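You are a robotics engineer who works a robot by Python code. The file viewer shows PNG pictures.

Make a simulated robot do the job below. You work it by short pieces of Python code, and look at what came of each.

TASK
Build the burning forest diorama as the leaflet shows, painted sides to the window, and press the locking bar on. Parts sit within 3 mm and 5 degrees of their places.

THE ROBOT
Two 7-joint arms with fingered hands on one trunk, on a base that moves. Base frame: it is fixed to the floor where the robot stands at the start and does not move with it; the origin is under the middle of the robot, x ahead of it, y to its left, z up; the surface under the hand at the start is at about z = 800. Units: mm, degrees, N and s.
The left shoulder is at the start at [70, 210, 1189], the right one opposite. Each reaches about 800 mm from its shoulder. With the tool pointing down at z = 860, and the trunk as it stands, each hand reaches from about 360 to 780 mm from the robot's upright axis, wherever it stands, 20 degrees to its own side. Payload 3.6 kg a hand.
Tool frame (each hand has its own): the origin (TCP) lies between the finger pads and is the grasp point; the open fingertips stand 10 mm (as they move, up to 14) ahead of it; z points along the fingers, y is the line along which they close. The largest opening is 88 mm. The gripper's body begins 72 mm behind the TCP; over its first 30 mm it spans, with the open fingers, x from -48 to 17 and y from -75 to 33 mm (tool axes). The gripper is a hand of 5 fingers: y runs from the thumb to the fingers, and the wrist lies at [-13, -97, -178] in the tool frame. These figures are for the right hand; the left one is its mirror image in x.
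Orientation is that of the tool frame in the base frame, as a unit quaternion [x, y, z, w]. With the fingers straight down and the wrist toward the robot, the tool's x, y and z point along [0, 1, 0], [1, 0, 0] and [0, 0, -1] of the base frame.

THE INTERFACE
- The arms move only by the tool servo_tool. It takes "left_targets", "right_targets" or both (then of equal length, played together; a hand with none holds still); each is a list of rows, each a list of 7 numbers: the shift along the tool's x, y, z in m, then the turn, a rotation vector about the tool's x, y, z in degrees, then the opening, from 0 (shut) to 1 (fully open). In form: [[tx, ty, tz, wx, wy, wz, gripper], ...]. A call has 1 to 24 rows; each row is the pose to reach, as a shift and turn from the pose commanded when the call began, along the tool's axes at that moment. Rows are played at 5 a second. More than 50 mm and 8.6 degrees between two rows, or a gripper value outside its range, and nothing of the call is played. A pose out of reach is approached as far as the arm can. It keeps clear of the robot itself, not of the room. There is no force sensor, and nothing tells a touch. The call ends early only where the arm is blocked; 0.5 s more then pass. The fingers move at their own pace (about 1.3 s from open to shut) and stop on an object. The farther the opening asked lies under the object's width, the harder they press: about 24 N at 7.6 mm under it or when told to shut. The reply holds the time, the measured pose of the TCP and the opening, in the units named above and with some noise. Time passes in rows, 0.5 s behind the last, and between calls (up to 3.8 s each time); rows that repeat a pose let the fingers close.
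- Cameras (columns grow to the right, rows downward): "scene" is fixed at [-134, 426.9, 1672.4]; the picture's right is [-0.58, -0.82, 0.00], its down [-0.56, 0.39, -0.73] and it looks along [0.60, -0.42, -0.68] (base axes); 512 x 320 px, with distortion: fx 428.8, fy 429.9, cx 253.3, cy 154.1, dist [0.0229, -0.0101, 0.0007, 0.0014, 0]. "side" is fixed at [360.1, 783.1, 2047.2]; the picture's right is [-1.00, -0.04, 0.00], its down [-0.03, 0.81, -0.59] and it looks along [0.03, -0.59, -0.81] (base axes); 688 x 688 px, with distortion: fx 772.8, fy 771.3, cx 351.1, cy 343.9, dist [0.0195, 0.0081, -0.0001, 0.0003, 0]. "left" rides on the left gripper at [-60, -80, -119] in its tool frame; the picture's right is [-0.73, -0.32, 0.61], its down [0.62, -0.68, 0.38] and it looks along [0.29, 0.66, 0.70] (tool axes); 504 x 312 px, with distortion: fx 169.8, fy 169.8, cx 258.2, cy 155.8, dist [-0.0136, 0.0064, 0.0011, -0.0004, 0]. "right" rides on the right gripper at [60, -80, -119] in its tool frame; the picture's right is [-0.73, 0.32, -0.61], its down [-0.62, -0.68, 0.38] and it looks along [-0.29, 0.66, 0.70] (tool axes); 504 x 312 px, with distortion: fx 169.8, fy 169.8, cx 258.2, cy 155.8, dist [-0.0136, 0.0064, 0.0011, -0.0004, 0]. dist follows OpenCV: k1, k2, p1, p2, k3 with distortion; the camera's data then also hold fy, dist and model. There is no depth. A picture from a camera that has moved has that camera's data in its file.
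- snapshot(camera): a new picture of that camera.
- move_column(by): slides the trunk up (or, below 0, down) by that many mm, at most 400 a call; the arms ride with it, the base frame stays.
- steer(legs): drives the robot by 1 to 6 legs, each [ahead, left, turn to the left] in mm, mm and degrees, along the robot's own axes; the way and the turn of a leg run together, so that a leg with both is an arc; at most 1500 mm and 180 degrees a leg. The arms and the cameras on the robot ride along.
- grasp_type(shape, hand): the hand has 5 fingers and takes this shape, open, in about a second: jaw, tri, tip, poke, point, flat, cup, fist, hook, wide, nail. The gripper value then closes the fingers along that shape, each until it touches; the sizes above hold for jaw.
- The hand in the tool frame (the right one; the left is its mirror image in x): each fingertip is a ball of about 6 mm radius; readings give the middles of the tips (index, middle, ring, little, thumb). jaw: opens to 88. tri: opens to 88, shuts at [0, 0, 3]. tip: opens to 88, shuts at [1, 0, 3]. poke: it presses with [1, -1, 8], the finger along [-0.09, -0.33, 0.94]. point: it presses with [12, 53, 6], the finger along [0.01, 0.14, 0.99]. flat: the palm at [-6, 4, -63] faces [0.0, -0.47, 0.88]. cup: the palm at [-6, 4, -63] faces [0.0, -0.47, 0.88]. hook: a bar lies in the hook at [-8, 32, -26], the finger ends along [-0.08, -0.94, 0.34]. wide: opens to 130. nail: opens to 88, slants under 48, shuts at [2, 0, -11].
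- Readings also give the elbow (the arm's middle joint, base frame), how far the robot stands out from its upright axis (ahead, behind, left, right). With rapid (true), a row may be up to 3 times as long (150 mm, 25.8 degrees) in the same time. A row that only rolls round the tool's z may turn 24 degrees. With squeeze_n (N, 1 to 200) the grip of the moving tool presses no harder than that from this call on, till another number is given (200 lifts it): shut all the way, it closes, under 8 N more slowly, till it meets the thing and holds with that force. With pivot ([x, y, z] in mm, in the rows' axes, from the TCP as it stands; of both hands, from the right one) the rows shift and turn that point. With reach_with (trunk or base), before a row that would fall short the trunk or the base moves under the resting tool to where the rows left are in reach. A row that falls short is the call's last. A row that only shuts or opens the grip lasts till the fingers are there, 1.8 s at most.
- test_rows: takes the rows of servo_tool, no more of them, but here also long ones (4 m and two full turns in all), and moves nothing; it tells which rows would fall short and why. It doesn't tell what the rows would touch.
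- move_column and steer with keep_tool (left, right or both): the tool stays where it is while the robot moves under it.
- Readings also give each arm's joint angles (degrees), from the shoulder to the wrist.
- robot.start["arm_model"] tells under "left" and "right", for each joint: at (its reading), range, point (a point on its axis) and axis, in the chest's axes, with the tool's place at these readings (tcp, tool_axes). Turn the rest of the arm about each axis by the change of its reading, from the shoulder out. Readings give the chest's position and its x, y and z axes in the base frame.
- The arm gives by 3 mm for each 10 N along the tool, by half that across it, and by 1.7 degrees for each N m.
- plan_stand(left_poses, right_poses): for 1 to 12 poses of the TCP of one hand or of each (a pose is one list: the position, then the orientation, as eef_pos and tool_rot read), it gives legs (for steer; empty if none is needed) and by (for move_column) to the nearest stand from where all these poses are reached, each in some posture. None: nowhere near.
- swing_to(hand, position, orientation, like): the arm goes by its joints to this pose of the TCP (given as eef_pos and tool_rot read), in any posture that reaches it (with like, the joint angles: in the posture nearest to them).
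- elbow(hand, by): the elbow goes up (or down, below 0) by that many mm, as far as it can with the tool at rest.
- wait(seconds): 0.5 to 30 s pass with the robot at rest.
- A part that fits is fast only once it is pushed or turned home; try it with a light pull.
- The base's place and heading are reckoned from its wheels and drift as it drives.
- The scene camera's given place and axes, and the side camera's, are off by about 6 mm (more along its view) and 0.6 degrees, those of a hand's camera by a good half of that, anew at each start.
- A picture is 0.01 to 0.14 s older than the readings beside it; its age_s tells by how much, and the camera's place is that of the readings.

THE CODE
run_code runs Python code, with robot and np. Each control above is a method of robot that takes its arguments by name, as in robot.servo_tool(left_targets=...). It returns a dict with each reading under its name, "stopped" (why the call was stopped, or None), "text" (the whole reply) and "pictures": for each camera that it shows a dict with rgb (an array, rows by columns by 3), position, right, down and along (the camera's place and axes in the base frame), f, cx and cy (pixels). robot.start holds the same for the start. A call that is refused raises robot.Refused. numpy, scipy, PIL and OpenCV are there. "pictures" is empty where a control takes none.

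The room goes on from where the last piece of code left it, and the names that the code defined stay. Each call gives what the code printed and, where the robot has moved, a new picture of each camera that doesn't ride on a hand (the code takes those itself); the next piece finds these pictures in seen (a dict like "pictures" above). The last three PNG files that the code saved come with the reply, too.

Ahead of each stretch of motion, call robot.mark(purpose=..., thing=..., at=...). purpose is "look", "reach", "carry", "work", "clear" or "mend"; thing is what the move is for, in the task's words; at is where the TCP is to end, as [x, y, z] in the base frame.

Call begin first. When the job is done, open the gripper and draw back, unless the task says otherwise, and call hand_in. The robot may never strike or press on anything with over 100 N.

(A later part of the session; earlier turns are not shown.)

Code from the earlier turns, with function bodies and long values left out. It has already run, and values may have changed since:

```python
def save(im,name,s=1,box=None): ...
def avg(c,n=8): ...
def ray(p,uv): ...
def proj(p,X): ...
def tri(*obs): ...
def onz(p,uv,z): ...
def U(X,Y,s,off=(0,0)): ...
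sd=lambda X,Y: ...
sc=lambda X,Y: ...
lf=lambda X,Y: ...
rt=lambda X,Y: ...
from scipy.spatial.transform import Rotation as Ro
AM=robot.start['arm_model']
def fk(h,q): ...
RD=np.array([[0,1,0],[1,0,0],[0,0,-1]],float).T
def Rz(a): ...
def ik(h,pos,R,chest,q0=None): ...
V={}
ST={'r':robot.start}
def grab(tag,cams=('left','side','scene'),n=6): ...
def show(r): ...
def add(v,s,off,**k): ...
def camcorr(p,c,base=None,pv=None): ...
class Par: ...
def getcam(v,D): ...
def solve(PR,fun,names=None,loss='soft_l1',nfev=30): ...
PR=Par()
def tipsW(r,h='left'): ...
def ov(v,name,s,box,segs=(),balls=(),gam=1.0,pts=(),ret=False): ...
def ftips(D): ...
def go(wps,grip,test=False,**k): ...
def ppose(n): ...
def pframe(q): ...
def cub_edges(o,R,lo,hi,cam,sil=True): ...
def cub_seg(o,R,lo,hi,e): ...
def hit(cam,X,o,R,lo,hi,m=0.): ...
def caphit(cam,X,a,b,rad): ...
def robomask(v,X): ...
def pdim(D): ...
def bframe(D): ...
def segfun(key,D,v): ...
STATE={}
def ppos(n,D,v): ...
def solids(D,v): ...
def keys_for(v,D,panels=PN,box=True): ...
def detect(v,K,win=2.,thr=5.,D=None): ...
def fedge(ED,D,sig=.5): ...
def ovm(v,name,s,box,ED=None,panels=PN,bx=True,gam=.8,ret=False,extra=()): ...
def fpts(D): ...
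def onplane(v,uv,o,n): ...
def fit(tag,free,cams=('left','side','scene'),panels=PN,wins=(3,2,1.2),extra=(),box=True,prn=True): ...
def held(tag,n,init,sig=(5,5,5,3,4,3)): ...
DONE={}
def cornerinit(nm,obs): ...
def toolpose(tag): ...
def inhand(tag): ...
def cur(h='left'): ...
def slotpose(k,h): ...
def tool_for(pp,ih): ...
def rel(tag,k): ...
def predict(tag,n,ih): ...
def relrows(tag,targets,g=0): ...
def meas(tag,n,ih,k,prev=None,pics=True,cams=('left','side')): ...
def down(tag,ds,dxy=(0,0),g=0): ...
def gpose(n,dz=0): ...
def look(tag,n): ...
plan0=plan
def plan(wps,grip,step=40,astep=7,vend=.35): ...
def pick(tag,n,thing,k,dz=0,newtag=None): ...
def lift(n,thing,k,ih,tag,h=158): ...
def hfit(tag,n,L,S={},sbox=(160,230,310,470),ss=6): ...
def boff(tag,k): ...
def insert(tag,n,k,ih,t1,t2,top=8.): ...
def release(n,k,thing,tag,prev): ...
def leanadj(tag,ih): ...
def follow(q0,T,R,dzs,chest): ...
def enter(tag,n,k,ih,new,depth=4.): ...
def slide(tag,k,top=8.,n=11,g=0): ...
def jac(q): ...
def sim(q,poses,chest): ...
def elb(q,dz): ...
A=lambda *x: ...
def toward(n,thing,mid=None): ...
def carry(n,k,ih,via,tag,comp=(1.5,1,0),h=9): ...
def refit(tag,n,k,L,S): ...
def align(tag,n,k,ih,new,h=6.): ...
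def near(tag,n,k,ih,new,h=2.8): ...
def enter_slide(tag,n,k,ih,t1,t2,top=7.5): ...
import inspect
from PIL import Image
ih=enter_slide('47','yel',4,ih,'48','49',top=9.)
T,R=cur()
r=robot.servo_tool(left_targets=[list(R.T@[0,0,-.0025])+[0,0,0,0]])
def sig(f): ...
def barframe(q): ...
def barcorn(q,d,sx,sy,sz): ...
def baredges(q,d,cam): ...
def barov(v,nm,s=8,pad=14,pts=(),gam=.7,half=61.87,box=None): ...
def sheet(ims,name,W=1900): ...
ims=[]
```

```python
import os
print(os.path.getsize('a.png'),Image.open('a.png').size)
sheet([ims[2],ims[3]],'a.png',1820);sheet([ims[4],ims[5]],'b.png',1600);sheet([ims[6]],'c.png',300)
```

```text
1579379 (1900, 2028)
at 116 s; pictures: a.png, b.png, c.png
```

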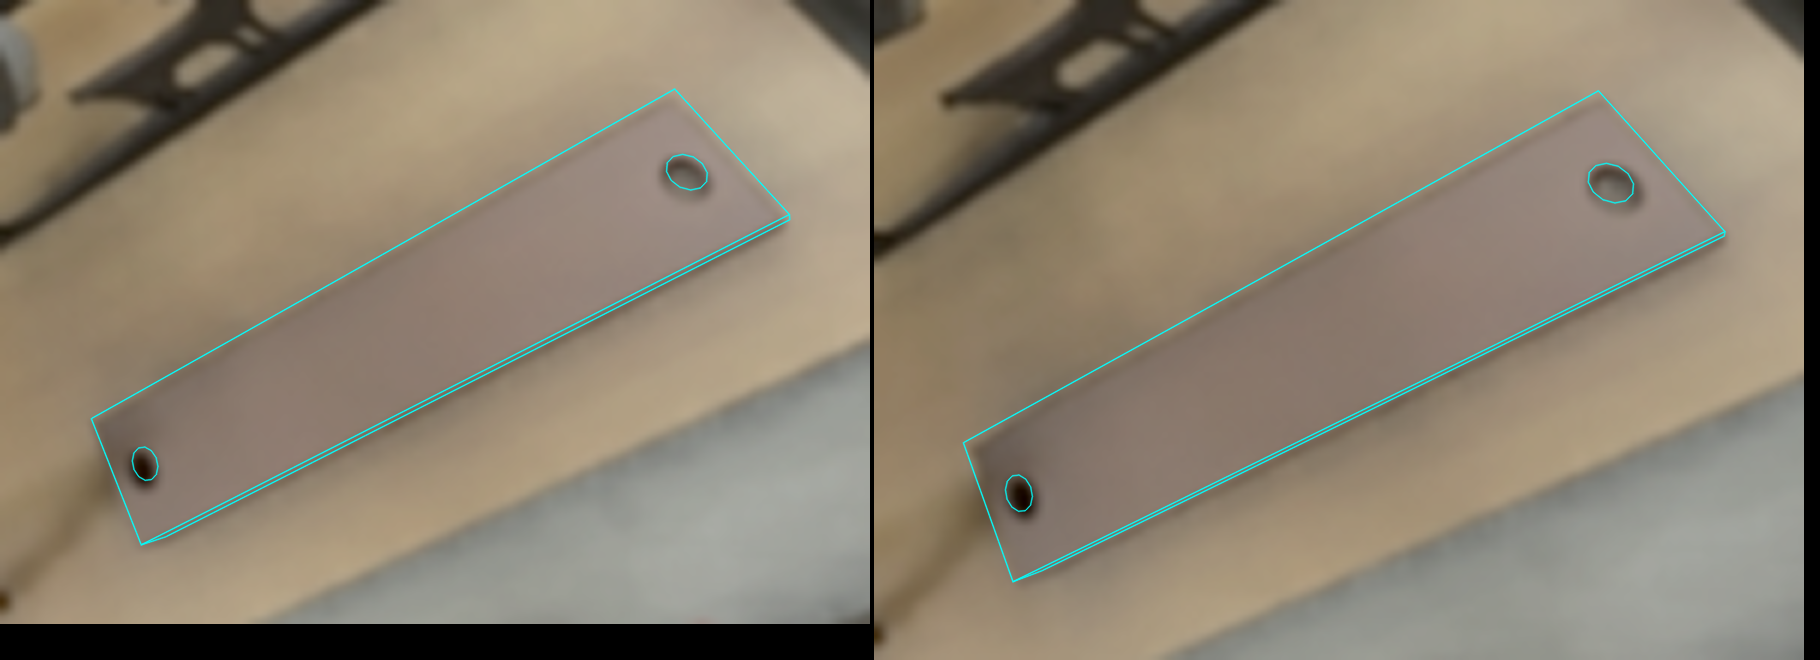

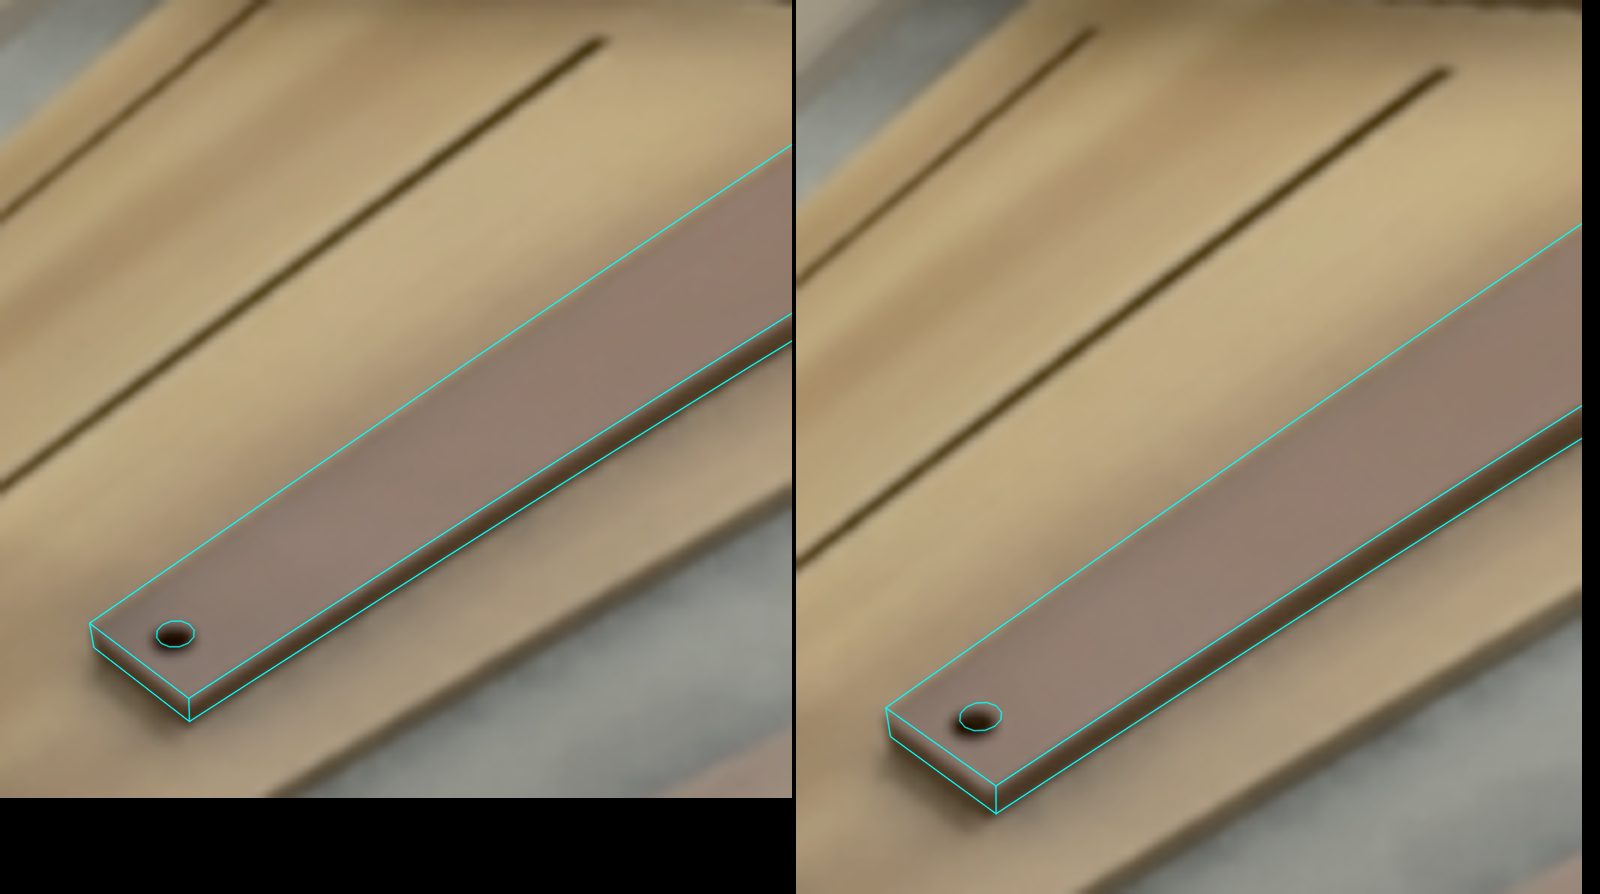

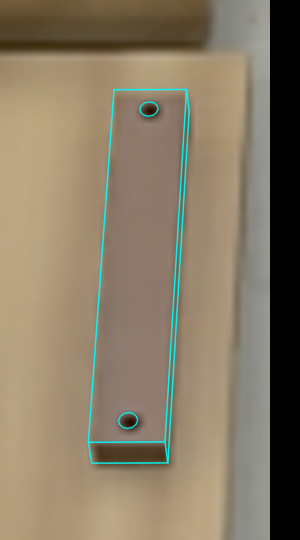

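```python
from scipy.ndimage import map_coordinates,gaussian_filter
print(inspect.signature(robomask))
def bardet(v,nm,win=1.5,thr=3.,mask=None,edges=None):
    p=getcam(v,PR.v);q=PR.v[nm];d=PR.v['bard'];im=gaussian_filter(V[v]['rgb'].astype(float),(.5,.5,0));H,Wd=im.shape[:2];out=[]
    ts=np.arange(-win-.5,win+.51,.125)
    E=baredges(q,d,p['position'])
    allseg=[proj(p,np.array([barcorn(q,d,*a),barcorn(q,d,*b)])) for a,b in E]
    for i,(a,b) in enumerate(E):
        if edges and not edges(a,b): continue
        A_,B_=barcorn(q,d,*a),barcorn(q,d,*b);L=np.linalg.norm(allseg[i][1]-allseg[i][0])
        if L<6: continue
        n=int(min(40,max(3,L/2.5)));ss=np.linspace(2/L,1-2/L,n)
        for s in ss:
            X=A_+(B_-A_)*s;uv=proj(p,X)[0];tg=proj(p,X+(B_-A_)*1e-3)[0]-uv;tg/=np.linalg.norm(tg);nr=np.array([-tg[1],tg[0]])
            if not(4<uv[0]<Wd-5 and 4<uv[1]<H-5): continue
            if mask is not None and mask(v,uv,X): continue
            # skip where a parallel model edge is too near
            near_=False
            for j,(a2,b2) in enumerate(E):
                if j!=i and np.array_equal(np.array(b2)-a2,np.array(b)-a):
                    u2=proj(p,barcorn(q,d,*a2)+(barcorn(q,d,*b2)-barcorn(q,d,*a2))*s)[0]
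                    if abs((u2-uv)@nr)<2.6: near_=True
            if near_: continue
            P=uv+ts[:,None]*nr;prof=np.mean([np.stack([map_coordinates(im[...,c],[(P+o*tg)[:,1],(P+o*tg)[:,0]],order=1) for c in range(3)],1) for o in(-1,0,1)],0)
            g=np.linalg.norm(prof[8:]-prof[:-8],axis=1);t2=ts[4:-4];k=np.argmax(g)
            if g[k]<thr or k in(0,len(g)-1): continue
            w=np.clip(g-.7*g[k],0,None)*(abs(t2-t2[k])<1.2);out.append((v,nm,a,b,s,uv+nr*(w@t2/w.sum()),nr,g[k]))
    return out
def fbar(BD,D,sig=.35):
    cams={v:getcam(v,D) for v in {e[0] for e in BD}};r=[]
    for key in {(e[0],e[1],e[2],e[3]) for e in BD}:
        pass
    grp={}
    for e in BD: grp.setdefault(e[:4],[]).append(e)
    for (v,nm,a,b),es in grp.items():
        A_,B_=barcorn(D[nm],D['bard'],*a),barcorn(D[nm],D['bard'],*b);s=np.array([e[4] for e in es])
        uv=proj(cams[v],A_+(B_-A_)*s[:,None]);r.append(((uv-np.array([e[5] for e in es]))*np.array([e[6] for e in es])).sum(1)/sig/np.sqrt(max(1,len(es)/6)))
    return np.concatenate(r)
BV=['19_left','20_left','21_left','38_left','39_left','40_left','50_side','30_left','29_left']
for w in(2,1.5,1.2):
    BD=[e for v in BV for e in bardet(v,'bar0',w)]
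    solve(PR,lambda D:fbar(BD,D),names=['bar0','bard'],loss='cauchy',nfev=10)
    print(PR.v['bar0'].round(2),PR.v['bard'].round(2),PR.sd['bard'].round(2),len(BD))
ims=[barov(v,'bar0',6,pts=[e[5] for e in BD if e[0]==v],pad=8)[0] for v in ['20_left','39_left','40_left','50_side']]
sheet(ims,'a.png',1700)
```

```text
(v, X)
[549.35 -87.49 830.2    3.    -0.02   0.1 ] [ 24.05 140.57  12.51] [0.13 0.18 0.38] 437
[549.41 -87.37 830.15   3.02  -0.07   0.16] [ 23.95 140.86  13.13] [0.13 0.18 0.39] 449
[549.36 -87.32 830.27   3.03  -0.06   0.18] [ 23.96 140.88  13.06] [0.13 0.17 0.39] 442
at 116 s; pictures: a.png
```

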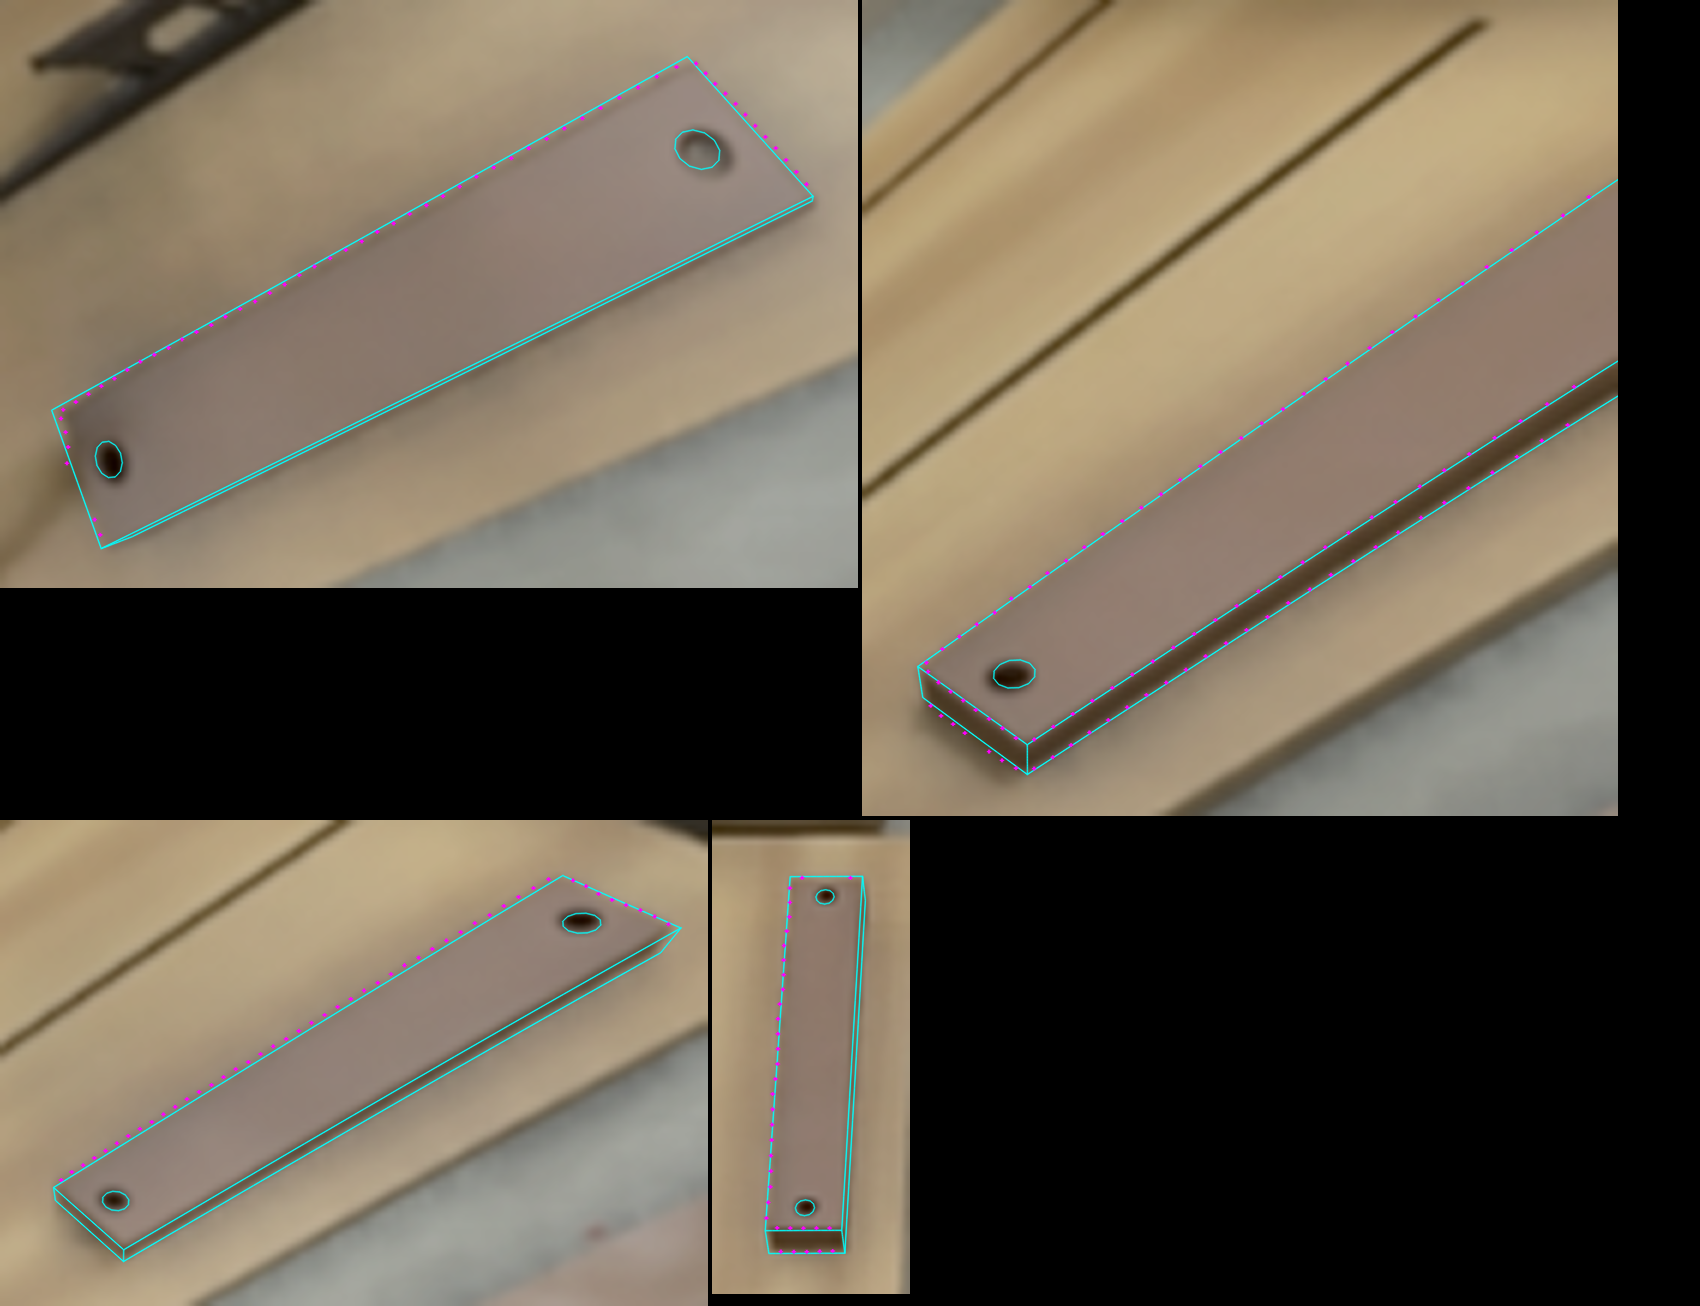

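```python
def pinim(v,nm,s=16,pad=14,gam=.8):
    p=getcam(v,PR.v);c=PR.v[nm].copy();c[2]=PR.v['box'][2];uv=proj(p,c+[0,0,4])[0];box=(int(uv[0]-pad),int(uv[1]-pad),int(uv[0]+pad),int(uv[1]+pad))
    t=np.linspace(0,2*np.pi,13);segs=[]
    for z in(0,8):
        P=[c+[3*np.cos(a),3*np.sin(a),z] for a in t];segs+=list(zip(P[:-1],P[1:]))
    return ov(v,None,s,box,segs,gam=gam,ret=True),ov(v,None,s,box,[],gam=gam,ret=True)
ims=[]
for v,nm in[('49_left','pinF'),('36_left','pinF'),('27_left','pinF'),('17_left','pinF'),('47_side','pinF'),('47_side','pinB')]:
    ims+=list(pinim(v,nm,14))
sheet(ims,'a.png',1600)
save('40_left','b.png',3,(0,0,504,312))
save('50_side','c.png',4,(170,170,450,450))
```

```text
Traceback (most recent call last):
  File "code74", line 11, in <module>
    save('40_left','b.png',3,(0,0,504,312))
    ~~~~^^^^^^^^^^^^^^^^^^^^^^^^^^^^^^^^^^^
  File "code1", line 14, in save
    if box: im=im[box[1]:box[3],box[0]:box[2]]
               ~~^^^^^^^^^^^^^^^^^^^^^^^^^^^^^
IndexError: too many indices for array: array is 0-dimensional, but 2 were indexed
at 116 s; pictures: a.png
```

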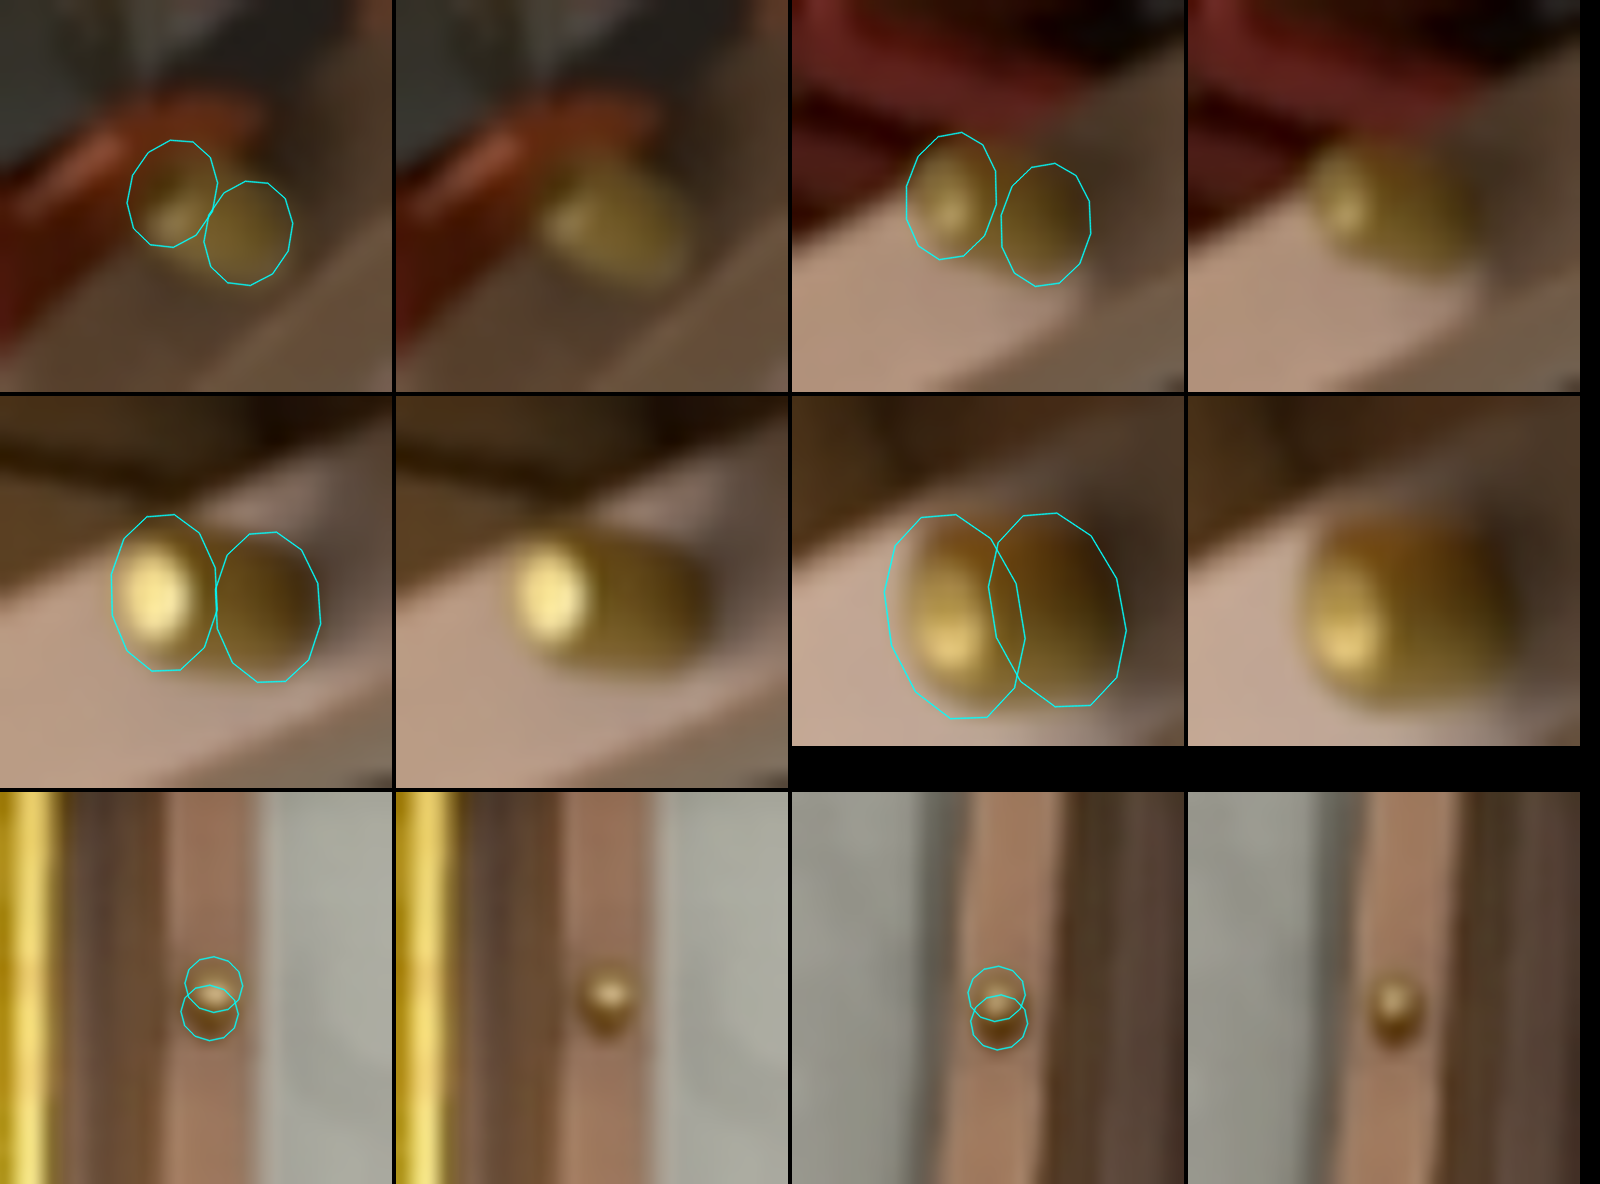

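```python
save(V['50_side'],'c.png',5,(250,180,450,440))
save(V['2_right'],'b.png',3,(0,0,504,312))
save(V['0_scene'],'a.png',5,(200,90,460,290))
```

```text
at 116 s; pictures: c.png, b.png, a.png
```

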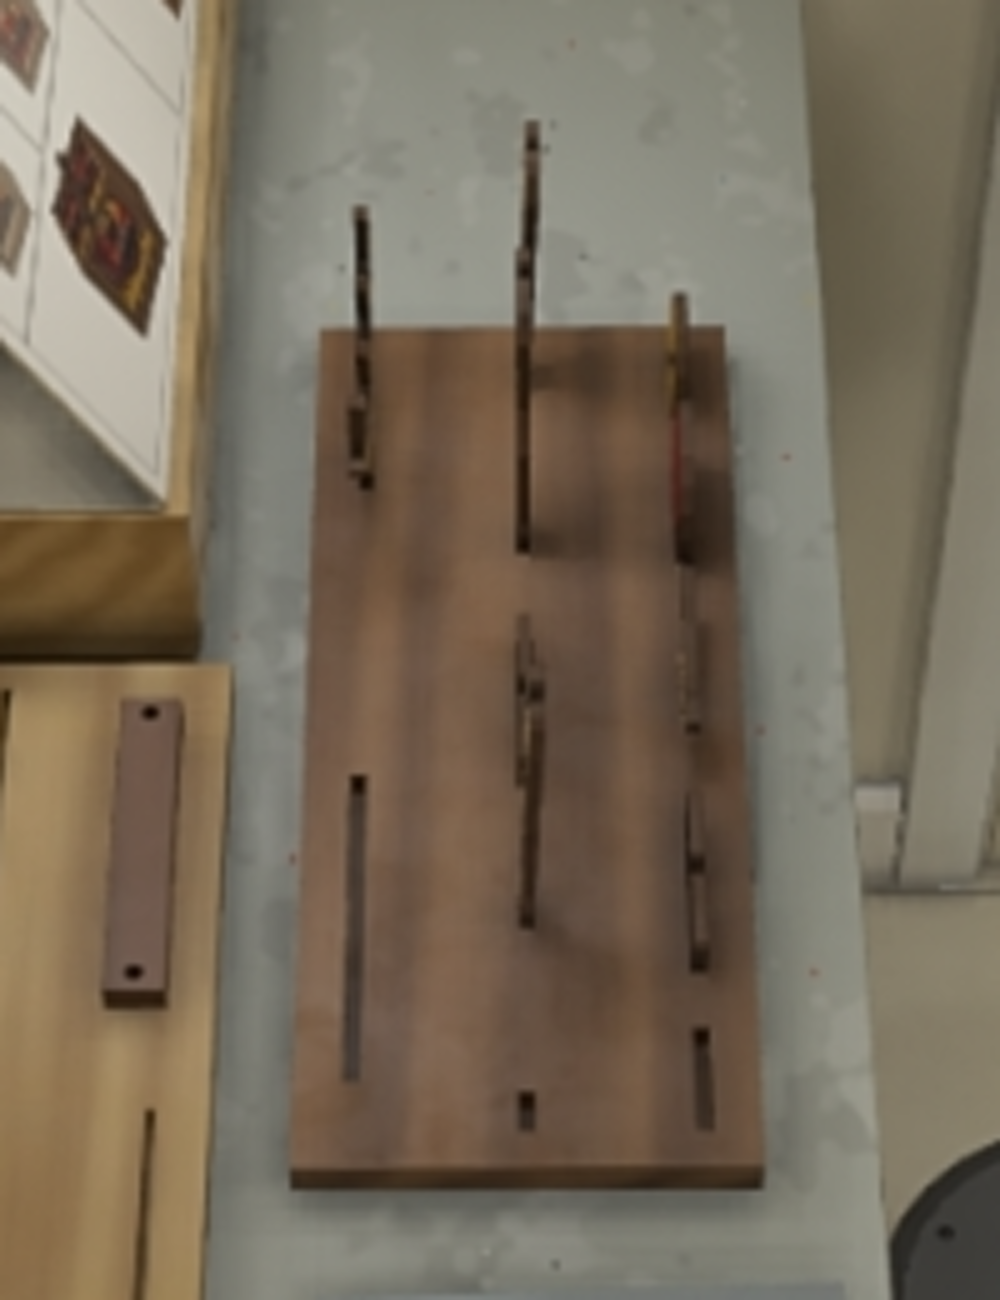

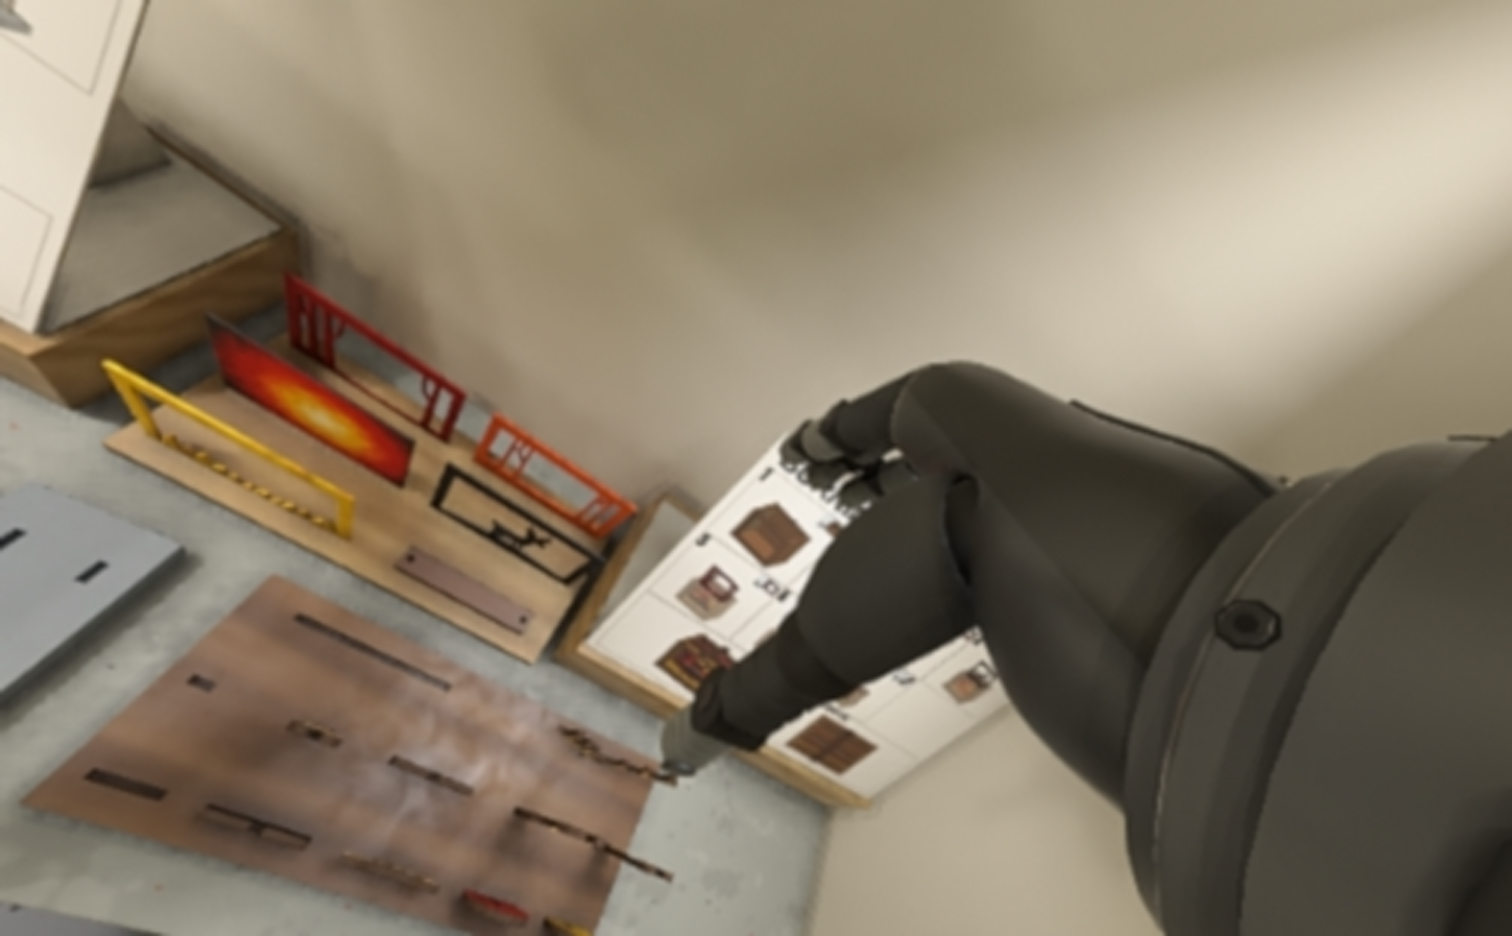

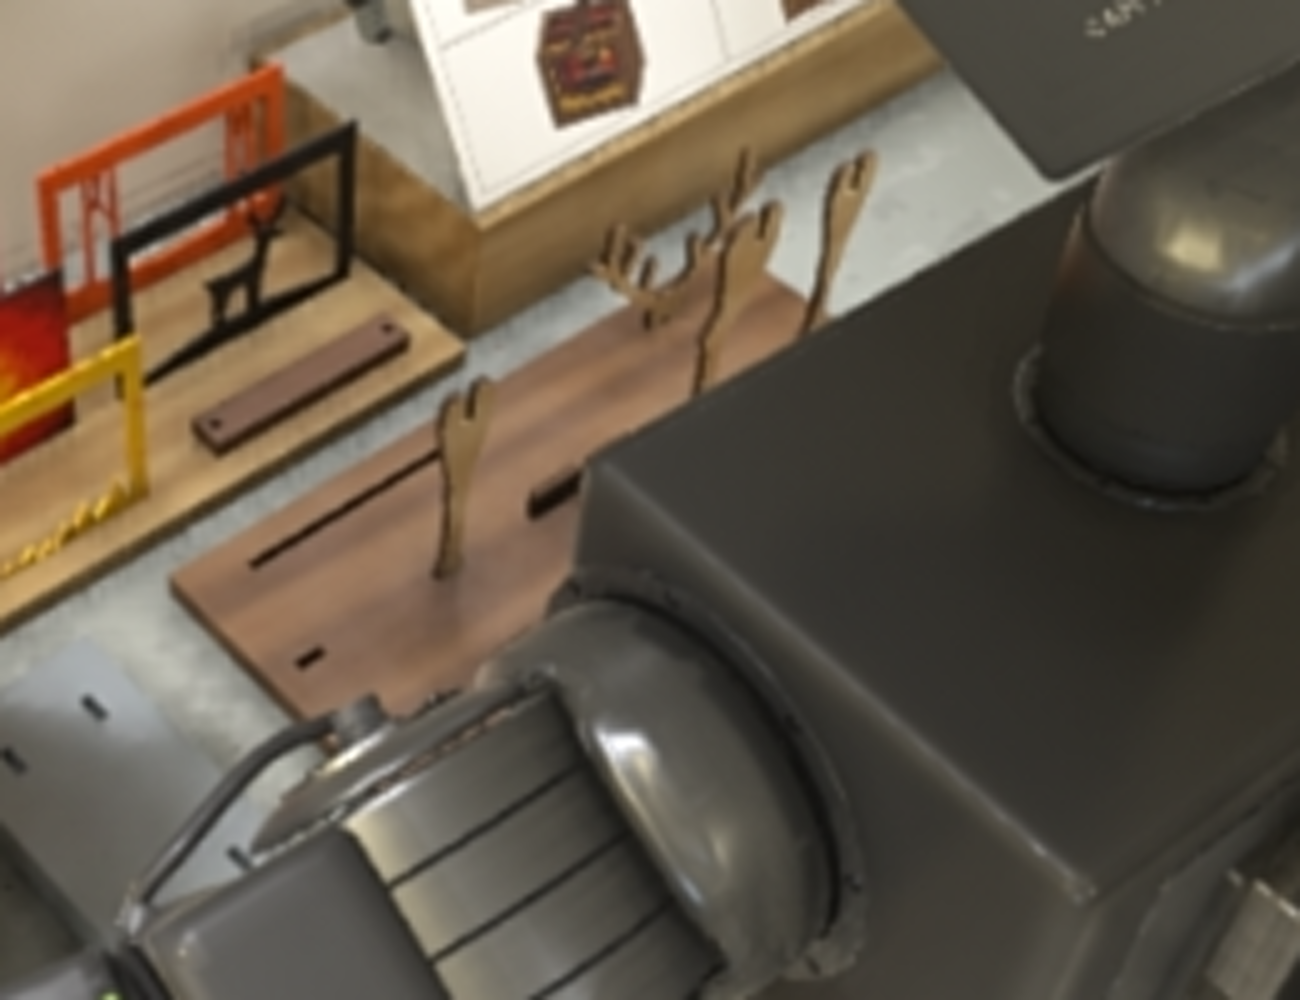

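```python
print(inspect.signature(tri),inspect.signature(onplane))
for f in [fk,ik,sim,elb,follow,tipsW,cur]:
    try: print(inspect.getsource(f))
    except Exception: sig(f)
def tri2(obs):
    A_=np.zeros((3,3));b_=np.zeros(3);rs=[]
    for v,uv in obs:
        p=getcam(v,PR.v);d=ray(p,uv);d=d[1] if isinstance(d,tuple) else d;d=np.ravel(d)/np.linalg.norm(d);M=np.eye(3)-np.outer(d,d);A_+=M;b_+=M@p['position'];rs.append((M,p['position']))
    X=np.linalg.solve(A_,b_);return X.round(1),[round(float(np.linalg.norm(M@(X-o))),1) for M,o in rs]
for nm,s1,s2 in[('leg1',(485,380),(537,680)),('antL',(612,228),(358,405)),('antR',(747,150),(361,208)),('leg2',(775,203),(523,250)),('leg3',(870,153),(531,122))]:
    print(nm,tri2([('0_scene',U(*s1,5,(200,90))),('50_side',U(*s2,5,(250,180)))]))
```

```text
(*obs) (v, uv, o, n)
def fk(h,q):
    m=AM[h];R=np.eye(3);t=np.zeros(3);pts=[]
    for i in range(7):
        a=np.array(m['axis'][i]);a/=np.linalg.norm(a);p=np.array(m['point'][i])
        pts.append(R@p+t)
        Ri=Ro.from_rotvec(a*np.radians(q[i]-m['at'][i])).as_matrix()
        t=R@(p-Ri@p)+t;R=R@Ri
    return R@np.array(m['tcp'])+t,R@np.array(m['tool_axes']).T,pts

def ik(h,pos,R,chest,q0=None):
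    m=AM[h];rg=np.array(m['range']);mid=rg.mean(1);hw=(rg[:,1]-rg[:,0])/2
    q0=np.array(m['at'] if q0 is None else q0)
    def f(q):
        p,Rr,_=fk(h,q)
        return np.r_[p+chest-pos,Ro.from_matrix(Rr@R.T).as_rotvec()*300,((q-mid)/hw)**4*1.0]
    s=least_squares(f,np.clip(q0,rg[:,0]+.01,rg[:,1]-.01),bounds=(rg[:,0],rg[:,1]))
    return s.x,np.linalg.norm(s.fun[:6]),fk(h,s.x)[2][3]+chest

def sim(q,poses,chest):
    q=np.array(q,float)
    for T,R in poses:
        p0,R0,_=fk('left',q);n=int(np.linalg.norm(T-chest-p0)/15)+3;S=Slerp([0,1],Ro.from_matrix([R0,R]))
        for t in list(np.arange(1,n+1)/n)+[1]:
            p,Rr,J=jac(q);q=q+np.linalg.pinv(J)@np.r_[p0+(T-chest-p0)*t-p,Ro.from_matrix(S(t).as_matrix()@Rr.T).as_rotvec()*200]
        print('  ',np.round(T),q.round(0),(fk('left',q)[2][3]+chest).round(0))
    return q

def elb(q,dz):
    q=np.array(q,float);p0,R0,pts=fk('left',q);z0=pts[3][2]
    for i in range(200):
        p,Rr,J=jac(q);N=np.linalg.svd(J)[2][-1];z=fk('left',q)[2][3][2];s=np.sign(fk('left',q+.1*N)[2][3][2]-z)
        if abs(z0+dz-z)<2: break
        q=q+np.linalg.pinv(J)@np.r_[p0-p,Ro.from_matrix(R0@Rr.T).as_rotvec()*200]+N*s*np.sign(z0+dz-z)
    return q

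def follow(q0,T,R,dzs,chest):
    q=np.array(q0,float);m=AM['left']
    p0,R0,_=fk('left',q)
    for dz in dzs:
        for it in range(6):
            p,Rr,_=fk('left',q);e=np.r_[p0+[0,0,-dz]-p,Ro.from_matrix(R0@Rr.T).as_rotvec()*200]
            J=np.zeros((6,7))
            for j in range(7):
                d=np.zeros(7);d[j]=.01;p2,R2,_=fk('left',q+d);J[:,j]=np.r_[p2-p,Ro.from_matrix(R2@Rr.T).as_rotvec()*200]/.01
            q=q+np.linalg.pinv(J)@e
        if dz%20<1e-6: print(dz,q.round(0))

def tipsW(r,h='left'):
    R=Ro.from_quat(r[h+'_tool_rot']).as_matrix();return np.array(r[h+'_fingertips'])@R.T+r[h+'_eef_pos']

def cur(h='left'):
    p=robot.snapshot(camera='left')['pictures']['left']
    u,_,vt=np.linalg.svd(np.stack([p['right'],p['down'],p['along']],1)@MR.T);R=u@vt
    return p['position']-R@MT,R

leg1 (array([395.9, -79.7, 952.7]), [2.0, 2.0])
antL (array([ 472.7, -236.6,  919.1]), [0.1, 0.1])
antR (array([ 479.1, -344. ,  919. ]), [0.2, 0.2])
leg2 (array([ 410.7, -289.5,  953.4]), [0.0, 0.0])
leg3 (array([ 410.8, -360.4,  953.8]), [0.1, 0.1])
at 116 s; pictures: none, as the robot has not moved
```

```python
print(AM['left']['range'])
r=ST['r'];q=r['left_joint angles'];ch=np.array(r['chest position'])
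RG=Rz(3.0)@RD;RP=Rz(-90.2)@RD;T0,R0=cur()
G=np.array([549.4,-87.4,828.5]);P=np.array([364.2,354,957.])
poses=[(T0+[0,0,45],R0),(np.array([470,100,985.]),RG),(G+[0,0,70],RG),(G,RG),(G+[0,0,80],RG),(np.array([470,120,1000.]),Rz(-35)@RD),(P+[0,0,30],RP),(P,RP),(P+[62,0,8],RP),(P+[-62,0,8],RP)]
q2=sim(q,poses,ch)
rows=[list(R0.T@(t-T0)/1000)+list(np.degrees(Ro.from_matrix(R0.T@Rr).as_rotvec()))+[.4] for t,Rr in poses]
print(robot.test_rows(left_targets=rows)['text'])
```

```text
[[-66.0, 170.0], [-23.0, 147.0], [-147.0, 147.0], [2.0, 144.0], [-164.0, 164.0], [-81.0, 81.0], [-172.0, 172.0]]
   [330. 353. 992.] [ 21. 107. -77. 112.  75.  10.  12.] [  54.  394. 1398.]
   [470. 100. 985.] [-69. 145.  23. 120. 200.  46. -52.] [ 319.  260. 1407.]
   [549. -87. 898.] [-91. 179.  36.  80. 223.  44. -57.] [ 376.   82. 1308.]
   [549. -87. 828.] [-103.  182.   34.   65.  220.   39.  -56.] [ 362.   65. 1244.]
   [549. -87. 908.] [-90. 178.  36.  82. 224.  44. -57.] [ 377.   84. 1317.]
   [ 470.  120. 1000.] [-62. 135.  17. 113. 178.  12. -72.] [ 278.  305. 1417.]
   [364. 354. 987.] [ -63.  106.   16.   78.  155.  -62. -126.] [ 166.  385. 1356.]
   [364. 354. 957.] [ -74.  109.   21.   74.  161.  -60. -132.] [ 185.  379. 1343.]
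   [426. 354. 965.] [ -84.  120.   28.   58.  170.  -67. -133.] [ 237.  351. 1330.]
   [302. 354. 965.] [ -37.   82.    7.   86.  124.  -69. -113.] [  70.  397. 1290.]
every row is in reach
left fingertips at the last pose, as now bent (base frame): [[295.0, 348.0, 963.0], [309.0, 350.0, 963.0], [323.0, 357.0, 1021.0], [333.0, 358.0, 1025.0], [302.0, 365.0, 964.0]]
at 116 s; pictures: scene, side
```

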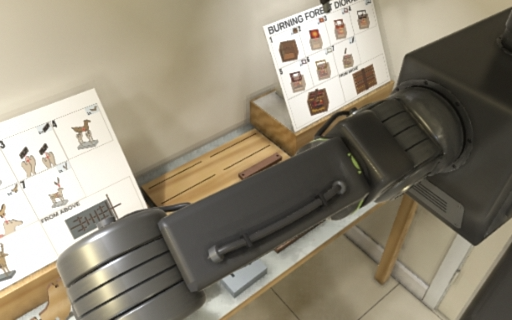

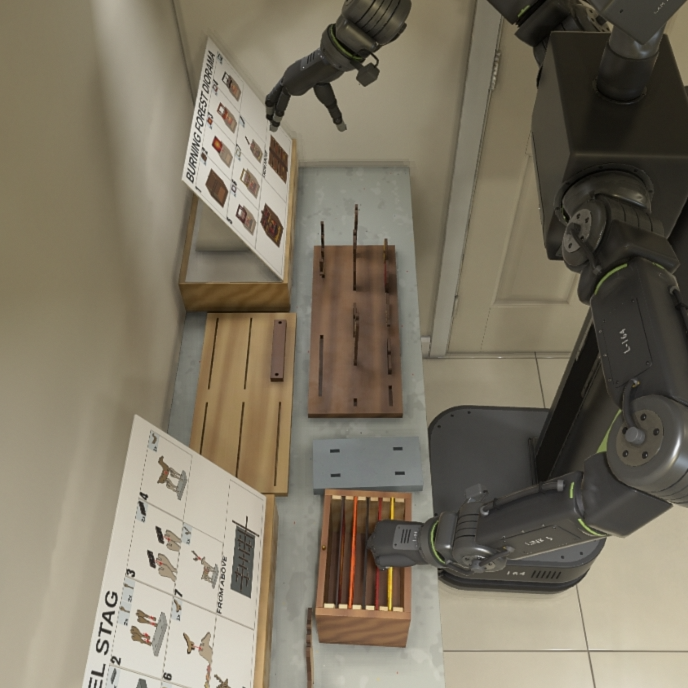

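```python
for t in ['11','12','19','20','21','22','38','39']:
    rr=V[t+'_left']['read'];print(t,rr['left_eef_pos'],rr['left_joint angles'],rr['left_elbow'],rr['chest position'])
q0=V['20_left']['read']['left_joint angles']
for T_,R_ in poses[2:]:
    x,e,el=ik('left',T_,R_,ch,q0);q0=x;pts=fk('left',x)[2];print(T_,x.round(0),round(e,1),el.round(0),(pts[5]+ch).round(0),(pts[6]+ch).round(0))
grab('51',('left','side'));PR.add('pv_51_left',PR.v['pv_50_left'],[1,1,1,.2,.2,.2]);STATE['51']=dict(DONE)
ovm('51_left','c.png',5,(190,60,490,312),None,panels=['yel'])
print(np.abs(V['51_left']['rgb'].astype(float)-V['50_left']['rgb']).max())
```

```text
11 [674.8, -84.6, 951.4] [62.8, 5.5, -78.6, 47.6, 32.1, -54.4, 58.5] [347.9, 93.3, 1202.9] [4.8, -119.8, 1340.9]
12 [676.1, -80.0, 931.2] [61.3, 3.8, -78.3, 42.5, 31.9, -50.3, 57.2] [343.6, 83.4, 1196.6] [5.0, -119.7, 1340.9]
19 [605.4, -85.6, 953.5] [72.6, 16.4, -102.8, 75.3, 37.0, -58.8, 84.4] [357.0, 151.3, 1244.0] [3.3, -118.7, 1339.7]
20 [607.0, -85.9, 929.7] [70.0, 14.3, -102.9, 70.2, 36.1, -56.6, 83.9] [352.7, 142.6, 1231.4] [3.6, -118.8, 1339.7]
21 [608.6, -86.7, 1089.1] [85.4, 20.6, -96.1, 86.3, 49.6, -71.5, 78.2] [366.3, 169.3, 1310.9] [4.4, -119.6, 1338.0]
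22 [364.9, 356.6, 1075.9] [77.8, 112.8, -100.9, 122.0, 65.5, -27.6, 23.1] [-20.1, 386.7, 1353.1] [2.5, -116.7, 1339.6]
38 [528.5, 109.3, 955.1] [62.3, 53.9, -92.6, 104.3, 28.5, -55.1, 75.9] [250.0, 321.4, 1243.5] [3.3, -118.6, 1338.0]
39 [529.4, 111.4, 931.4] [59.6, 52.4, -92.7, 100.8, 25.8, -52.6, 76.9] [249.6, 318.1, 1231.0] [3.3, -118.7, 1338.0]
[549.4 -87.4 898.5] [  63.   18. -102.   80.   26.  -62.   91.] 0.0 [ 336.  160. 1198.] [ 452.  -80. 1076.] [ 485.  -78. 1032.]
[549.4 -87.4 828.5] [ 44.  13. -81.  65.  11. -56.  78.] 0.0 [ 286.  132. 1122.] [ 452.  -80. 1006.] [485. -78. 962.]
[549.4 -87.4 908.5] [  66.   18. -104.   82.   28.  -63.   92.] 0.0 [ 341.  162. 1209.] [ 452.  -80. 1086.] [ 485.  -78. 1042.]
[ 470.  120. 1000.] [ 47.  68. -69. 113.  59. -42.  15.] 0.0 [ 179.  367. 1249.] [ 398.  186. 1178.] [ 425.  167. 1134.]
[364.2 354.  987. ] [  58.   83.  -87.   78.  132.  -71. -113.] 0.0 [ 126.  394. 1304.] [ 377.  451. 1165.] [ 377.  418. 1121.]
[364.2 354.  957. ] [  49.   80.  -81.   74.  132.  -69. -116.] 0.0 [ 135.  390. 1288.] [ 377.  451. 1135.] [ 377.  418. 1091.]
[426.2 354.  965. ] [  65.   69.  -95.   59.  135.  -74. -117.] 0.0 [ 193.  369. 1279.] [ 439.  451. 1143.] [ 439.  418. 1099.]
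[302.2 354.  965. ] [  24.   91.  -63.   86.  136.  -63. -119.] 0.0 [  91.  400. 1324.] [ 315.  451. 1143.] [ 315.  418. 1099.]
5.0
at 116 s; pictures: c.png
```

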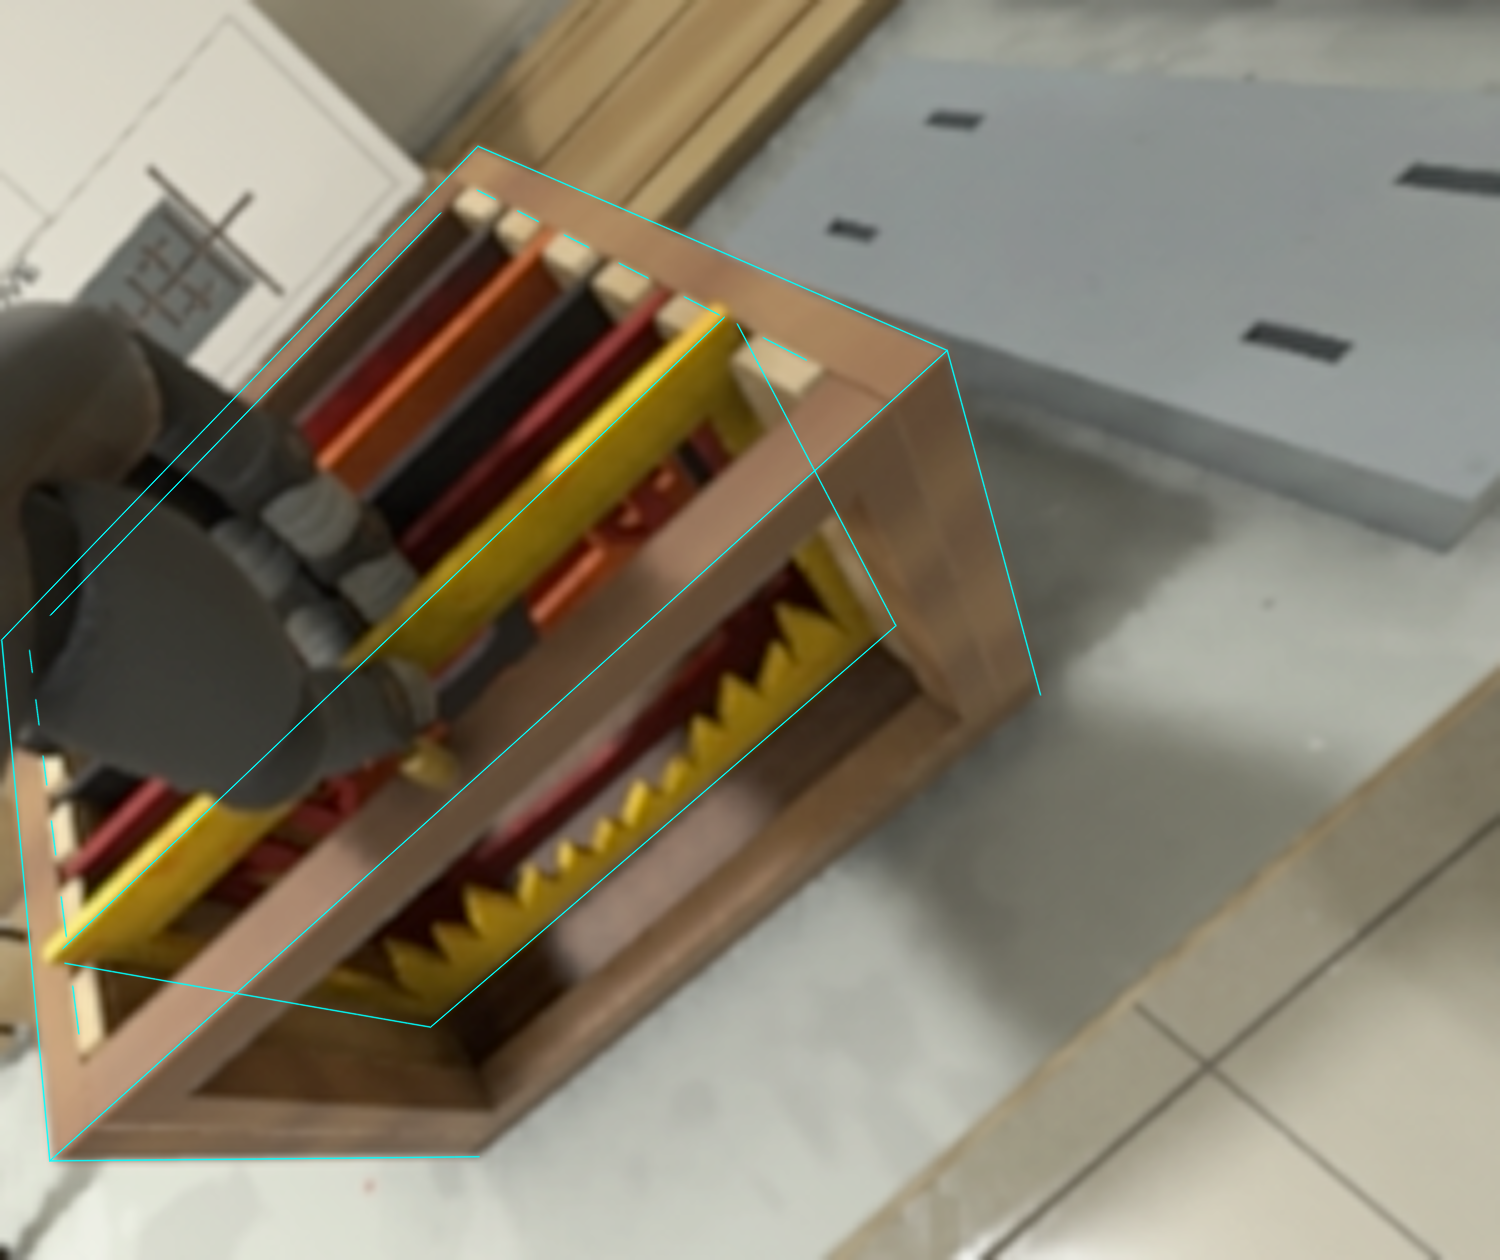

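```python
T,R=cur();robot.mark(purpose='clear',thing='yellow flame panel',at=list(T+[2,0,22]))
rows=[list(R.T@np.array(d)/1000)+[0,0,0,g] for d,g in[([1.2,0,.5],.13),([2,0,2],.15),([2,0,8],.15),([2,0,22],.2)]]
r=robot.servo_tool(left_targets=rows);show(r);print(r['left_fingertips'])
grab('52',('left','side'));o,Rs=slotpose(4,-129.2);PR.add('d_yel',np.r_[o,PR.v['box'][3],0,0],[.5,.7,3,.3,.3,.5])
STATE['52']=dict(DONE);PR.add('pv_52_left',PR.v['pv_49_left'],[1.5,1.5,1.5,.3,.3,.3])
ED=fit('52',['d_yel'],cams=('left','side'),wins=(2,1.5,1))
ovm('52_left','c.png',5,(190,60,490,312),ED,panels=['yel']);print('top',PR.v['d_yel'][2]-PR.v['box'][2])
```

```text
t 116.9 stop None pos [331.4, 353.7, 969.6] rot [0.764, 0.642, 0.021, 0.06] open 17.9 q [22.8, 103.5, -79.4, 109.9, 80.3, 10.6, 5.2] elbow [53.9, 393.8, 1378.7] chest [2.2, -116.3, 1337.2]
[[-6.8, 14.3, 3.4], [7.8, 14.6, 2.7], [21.2, -5.1, -46.6], [31.5, -6.0, -53.0], [-0.2, -16.0, 2.0]]
d_yel [326.37 354.13 944.94  -0.21   0.04  -0.07] [0.21 0.7  0.41 0.17 0.13 0.31]
pv_52_left [0.15 0.04 1.5  0.   0.17 0.08] [0.25 0.45 0.22 0.1  0.08 0.07]
top -0.05168718725553845
at 117 s; pictures: scene, side, c.png
```

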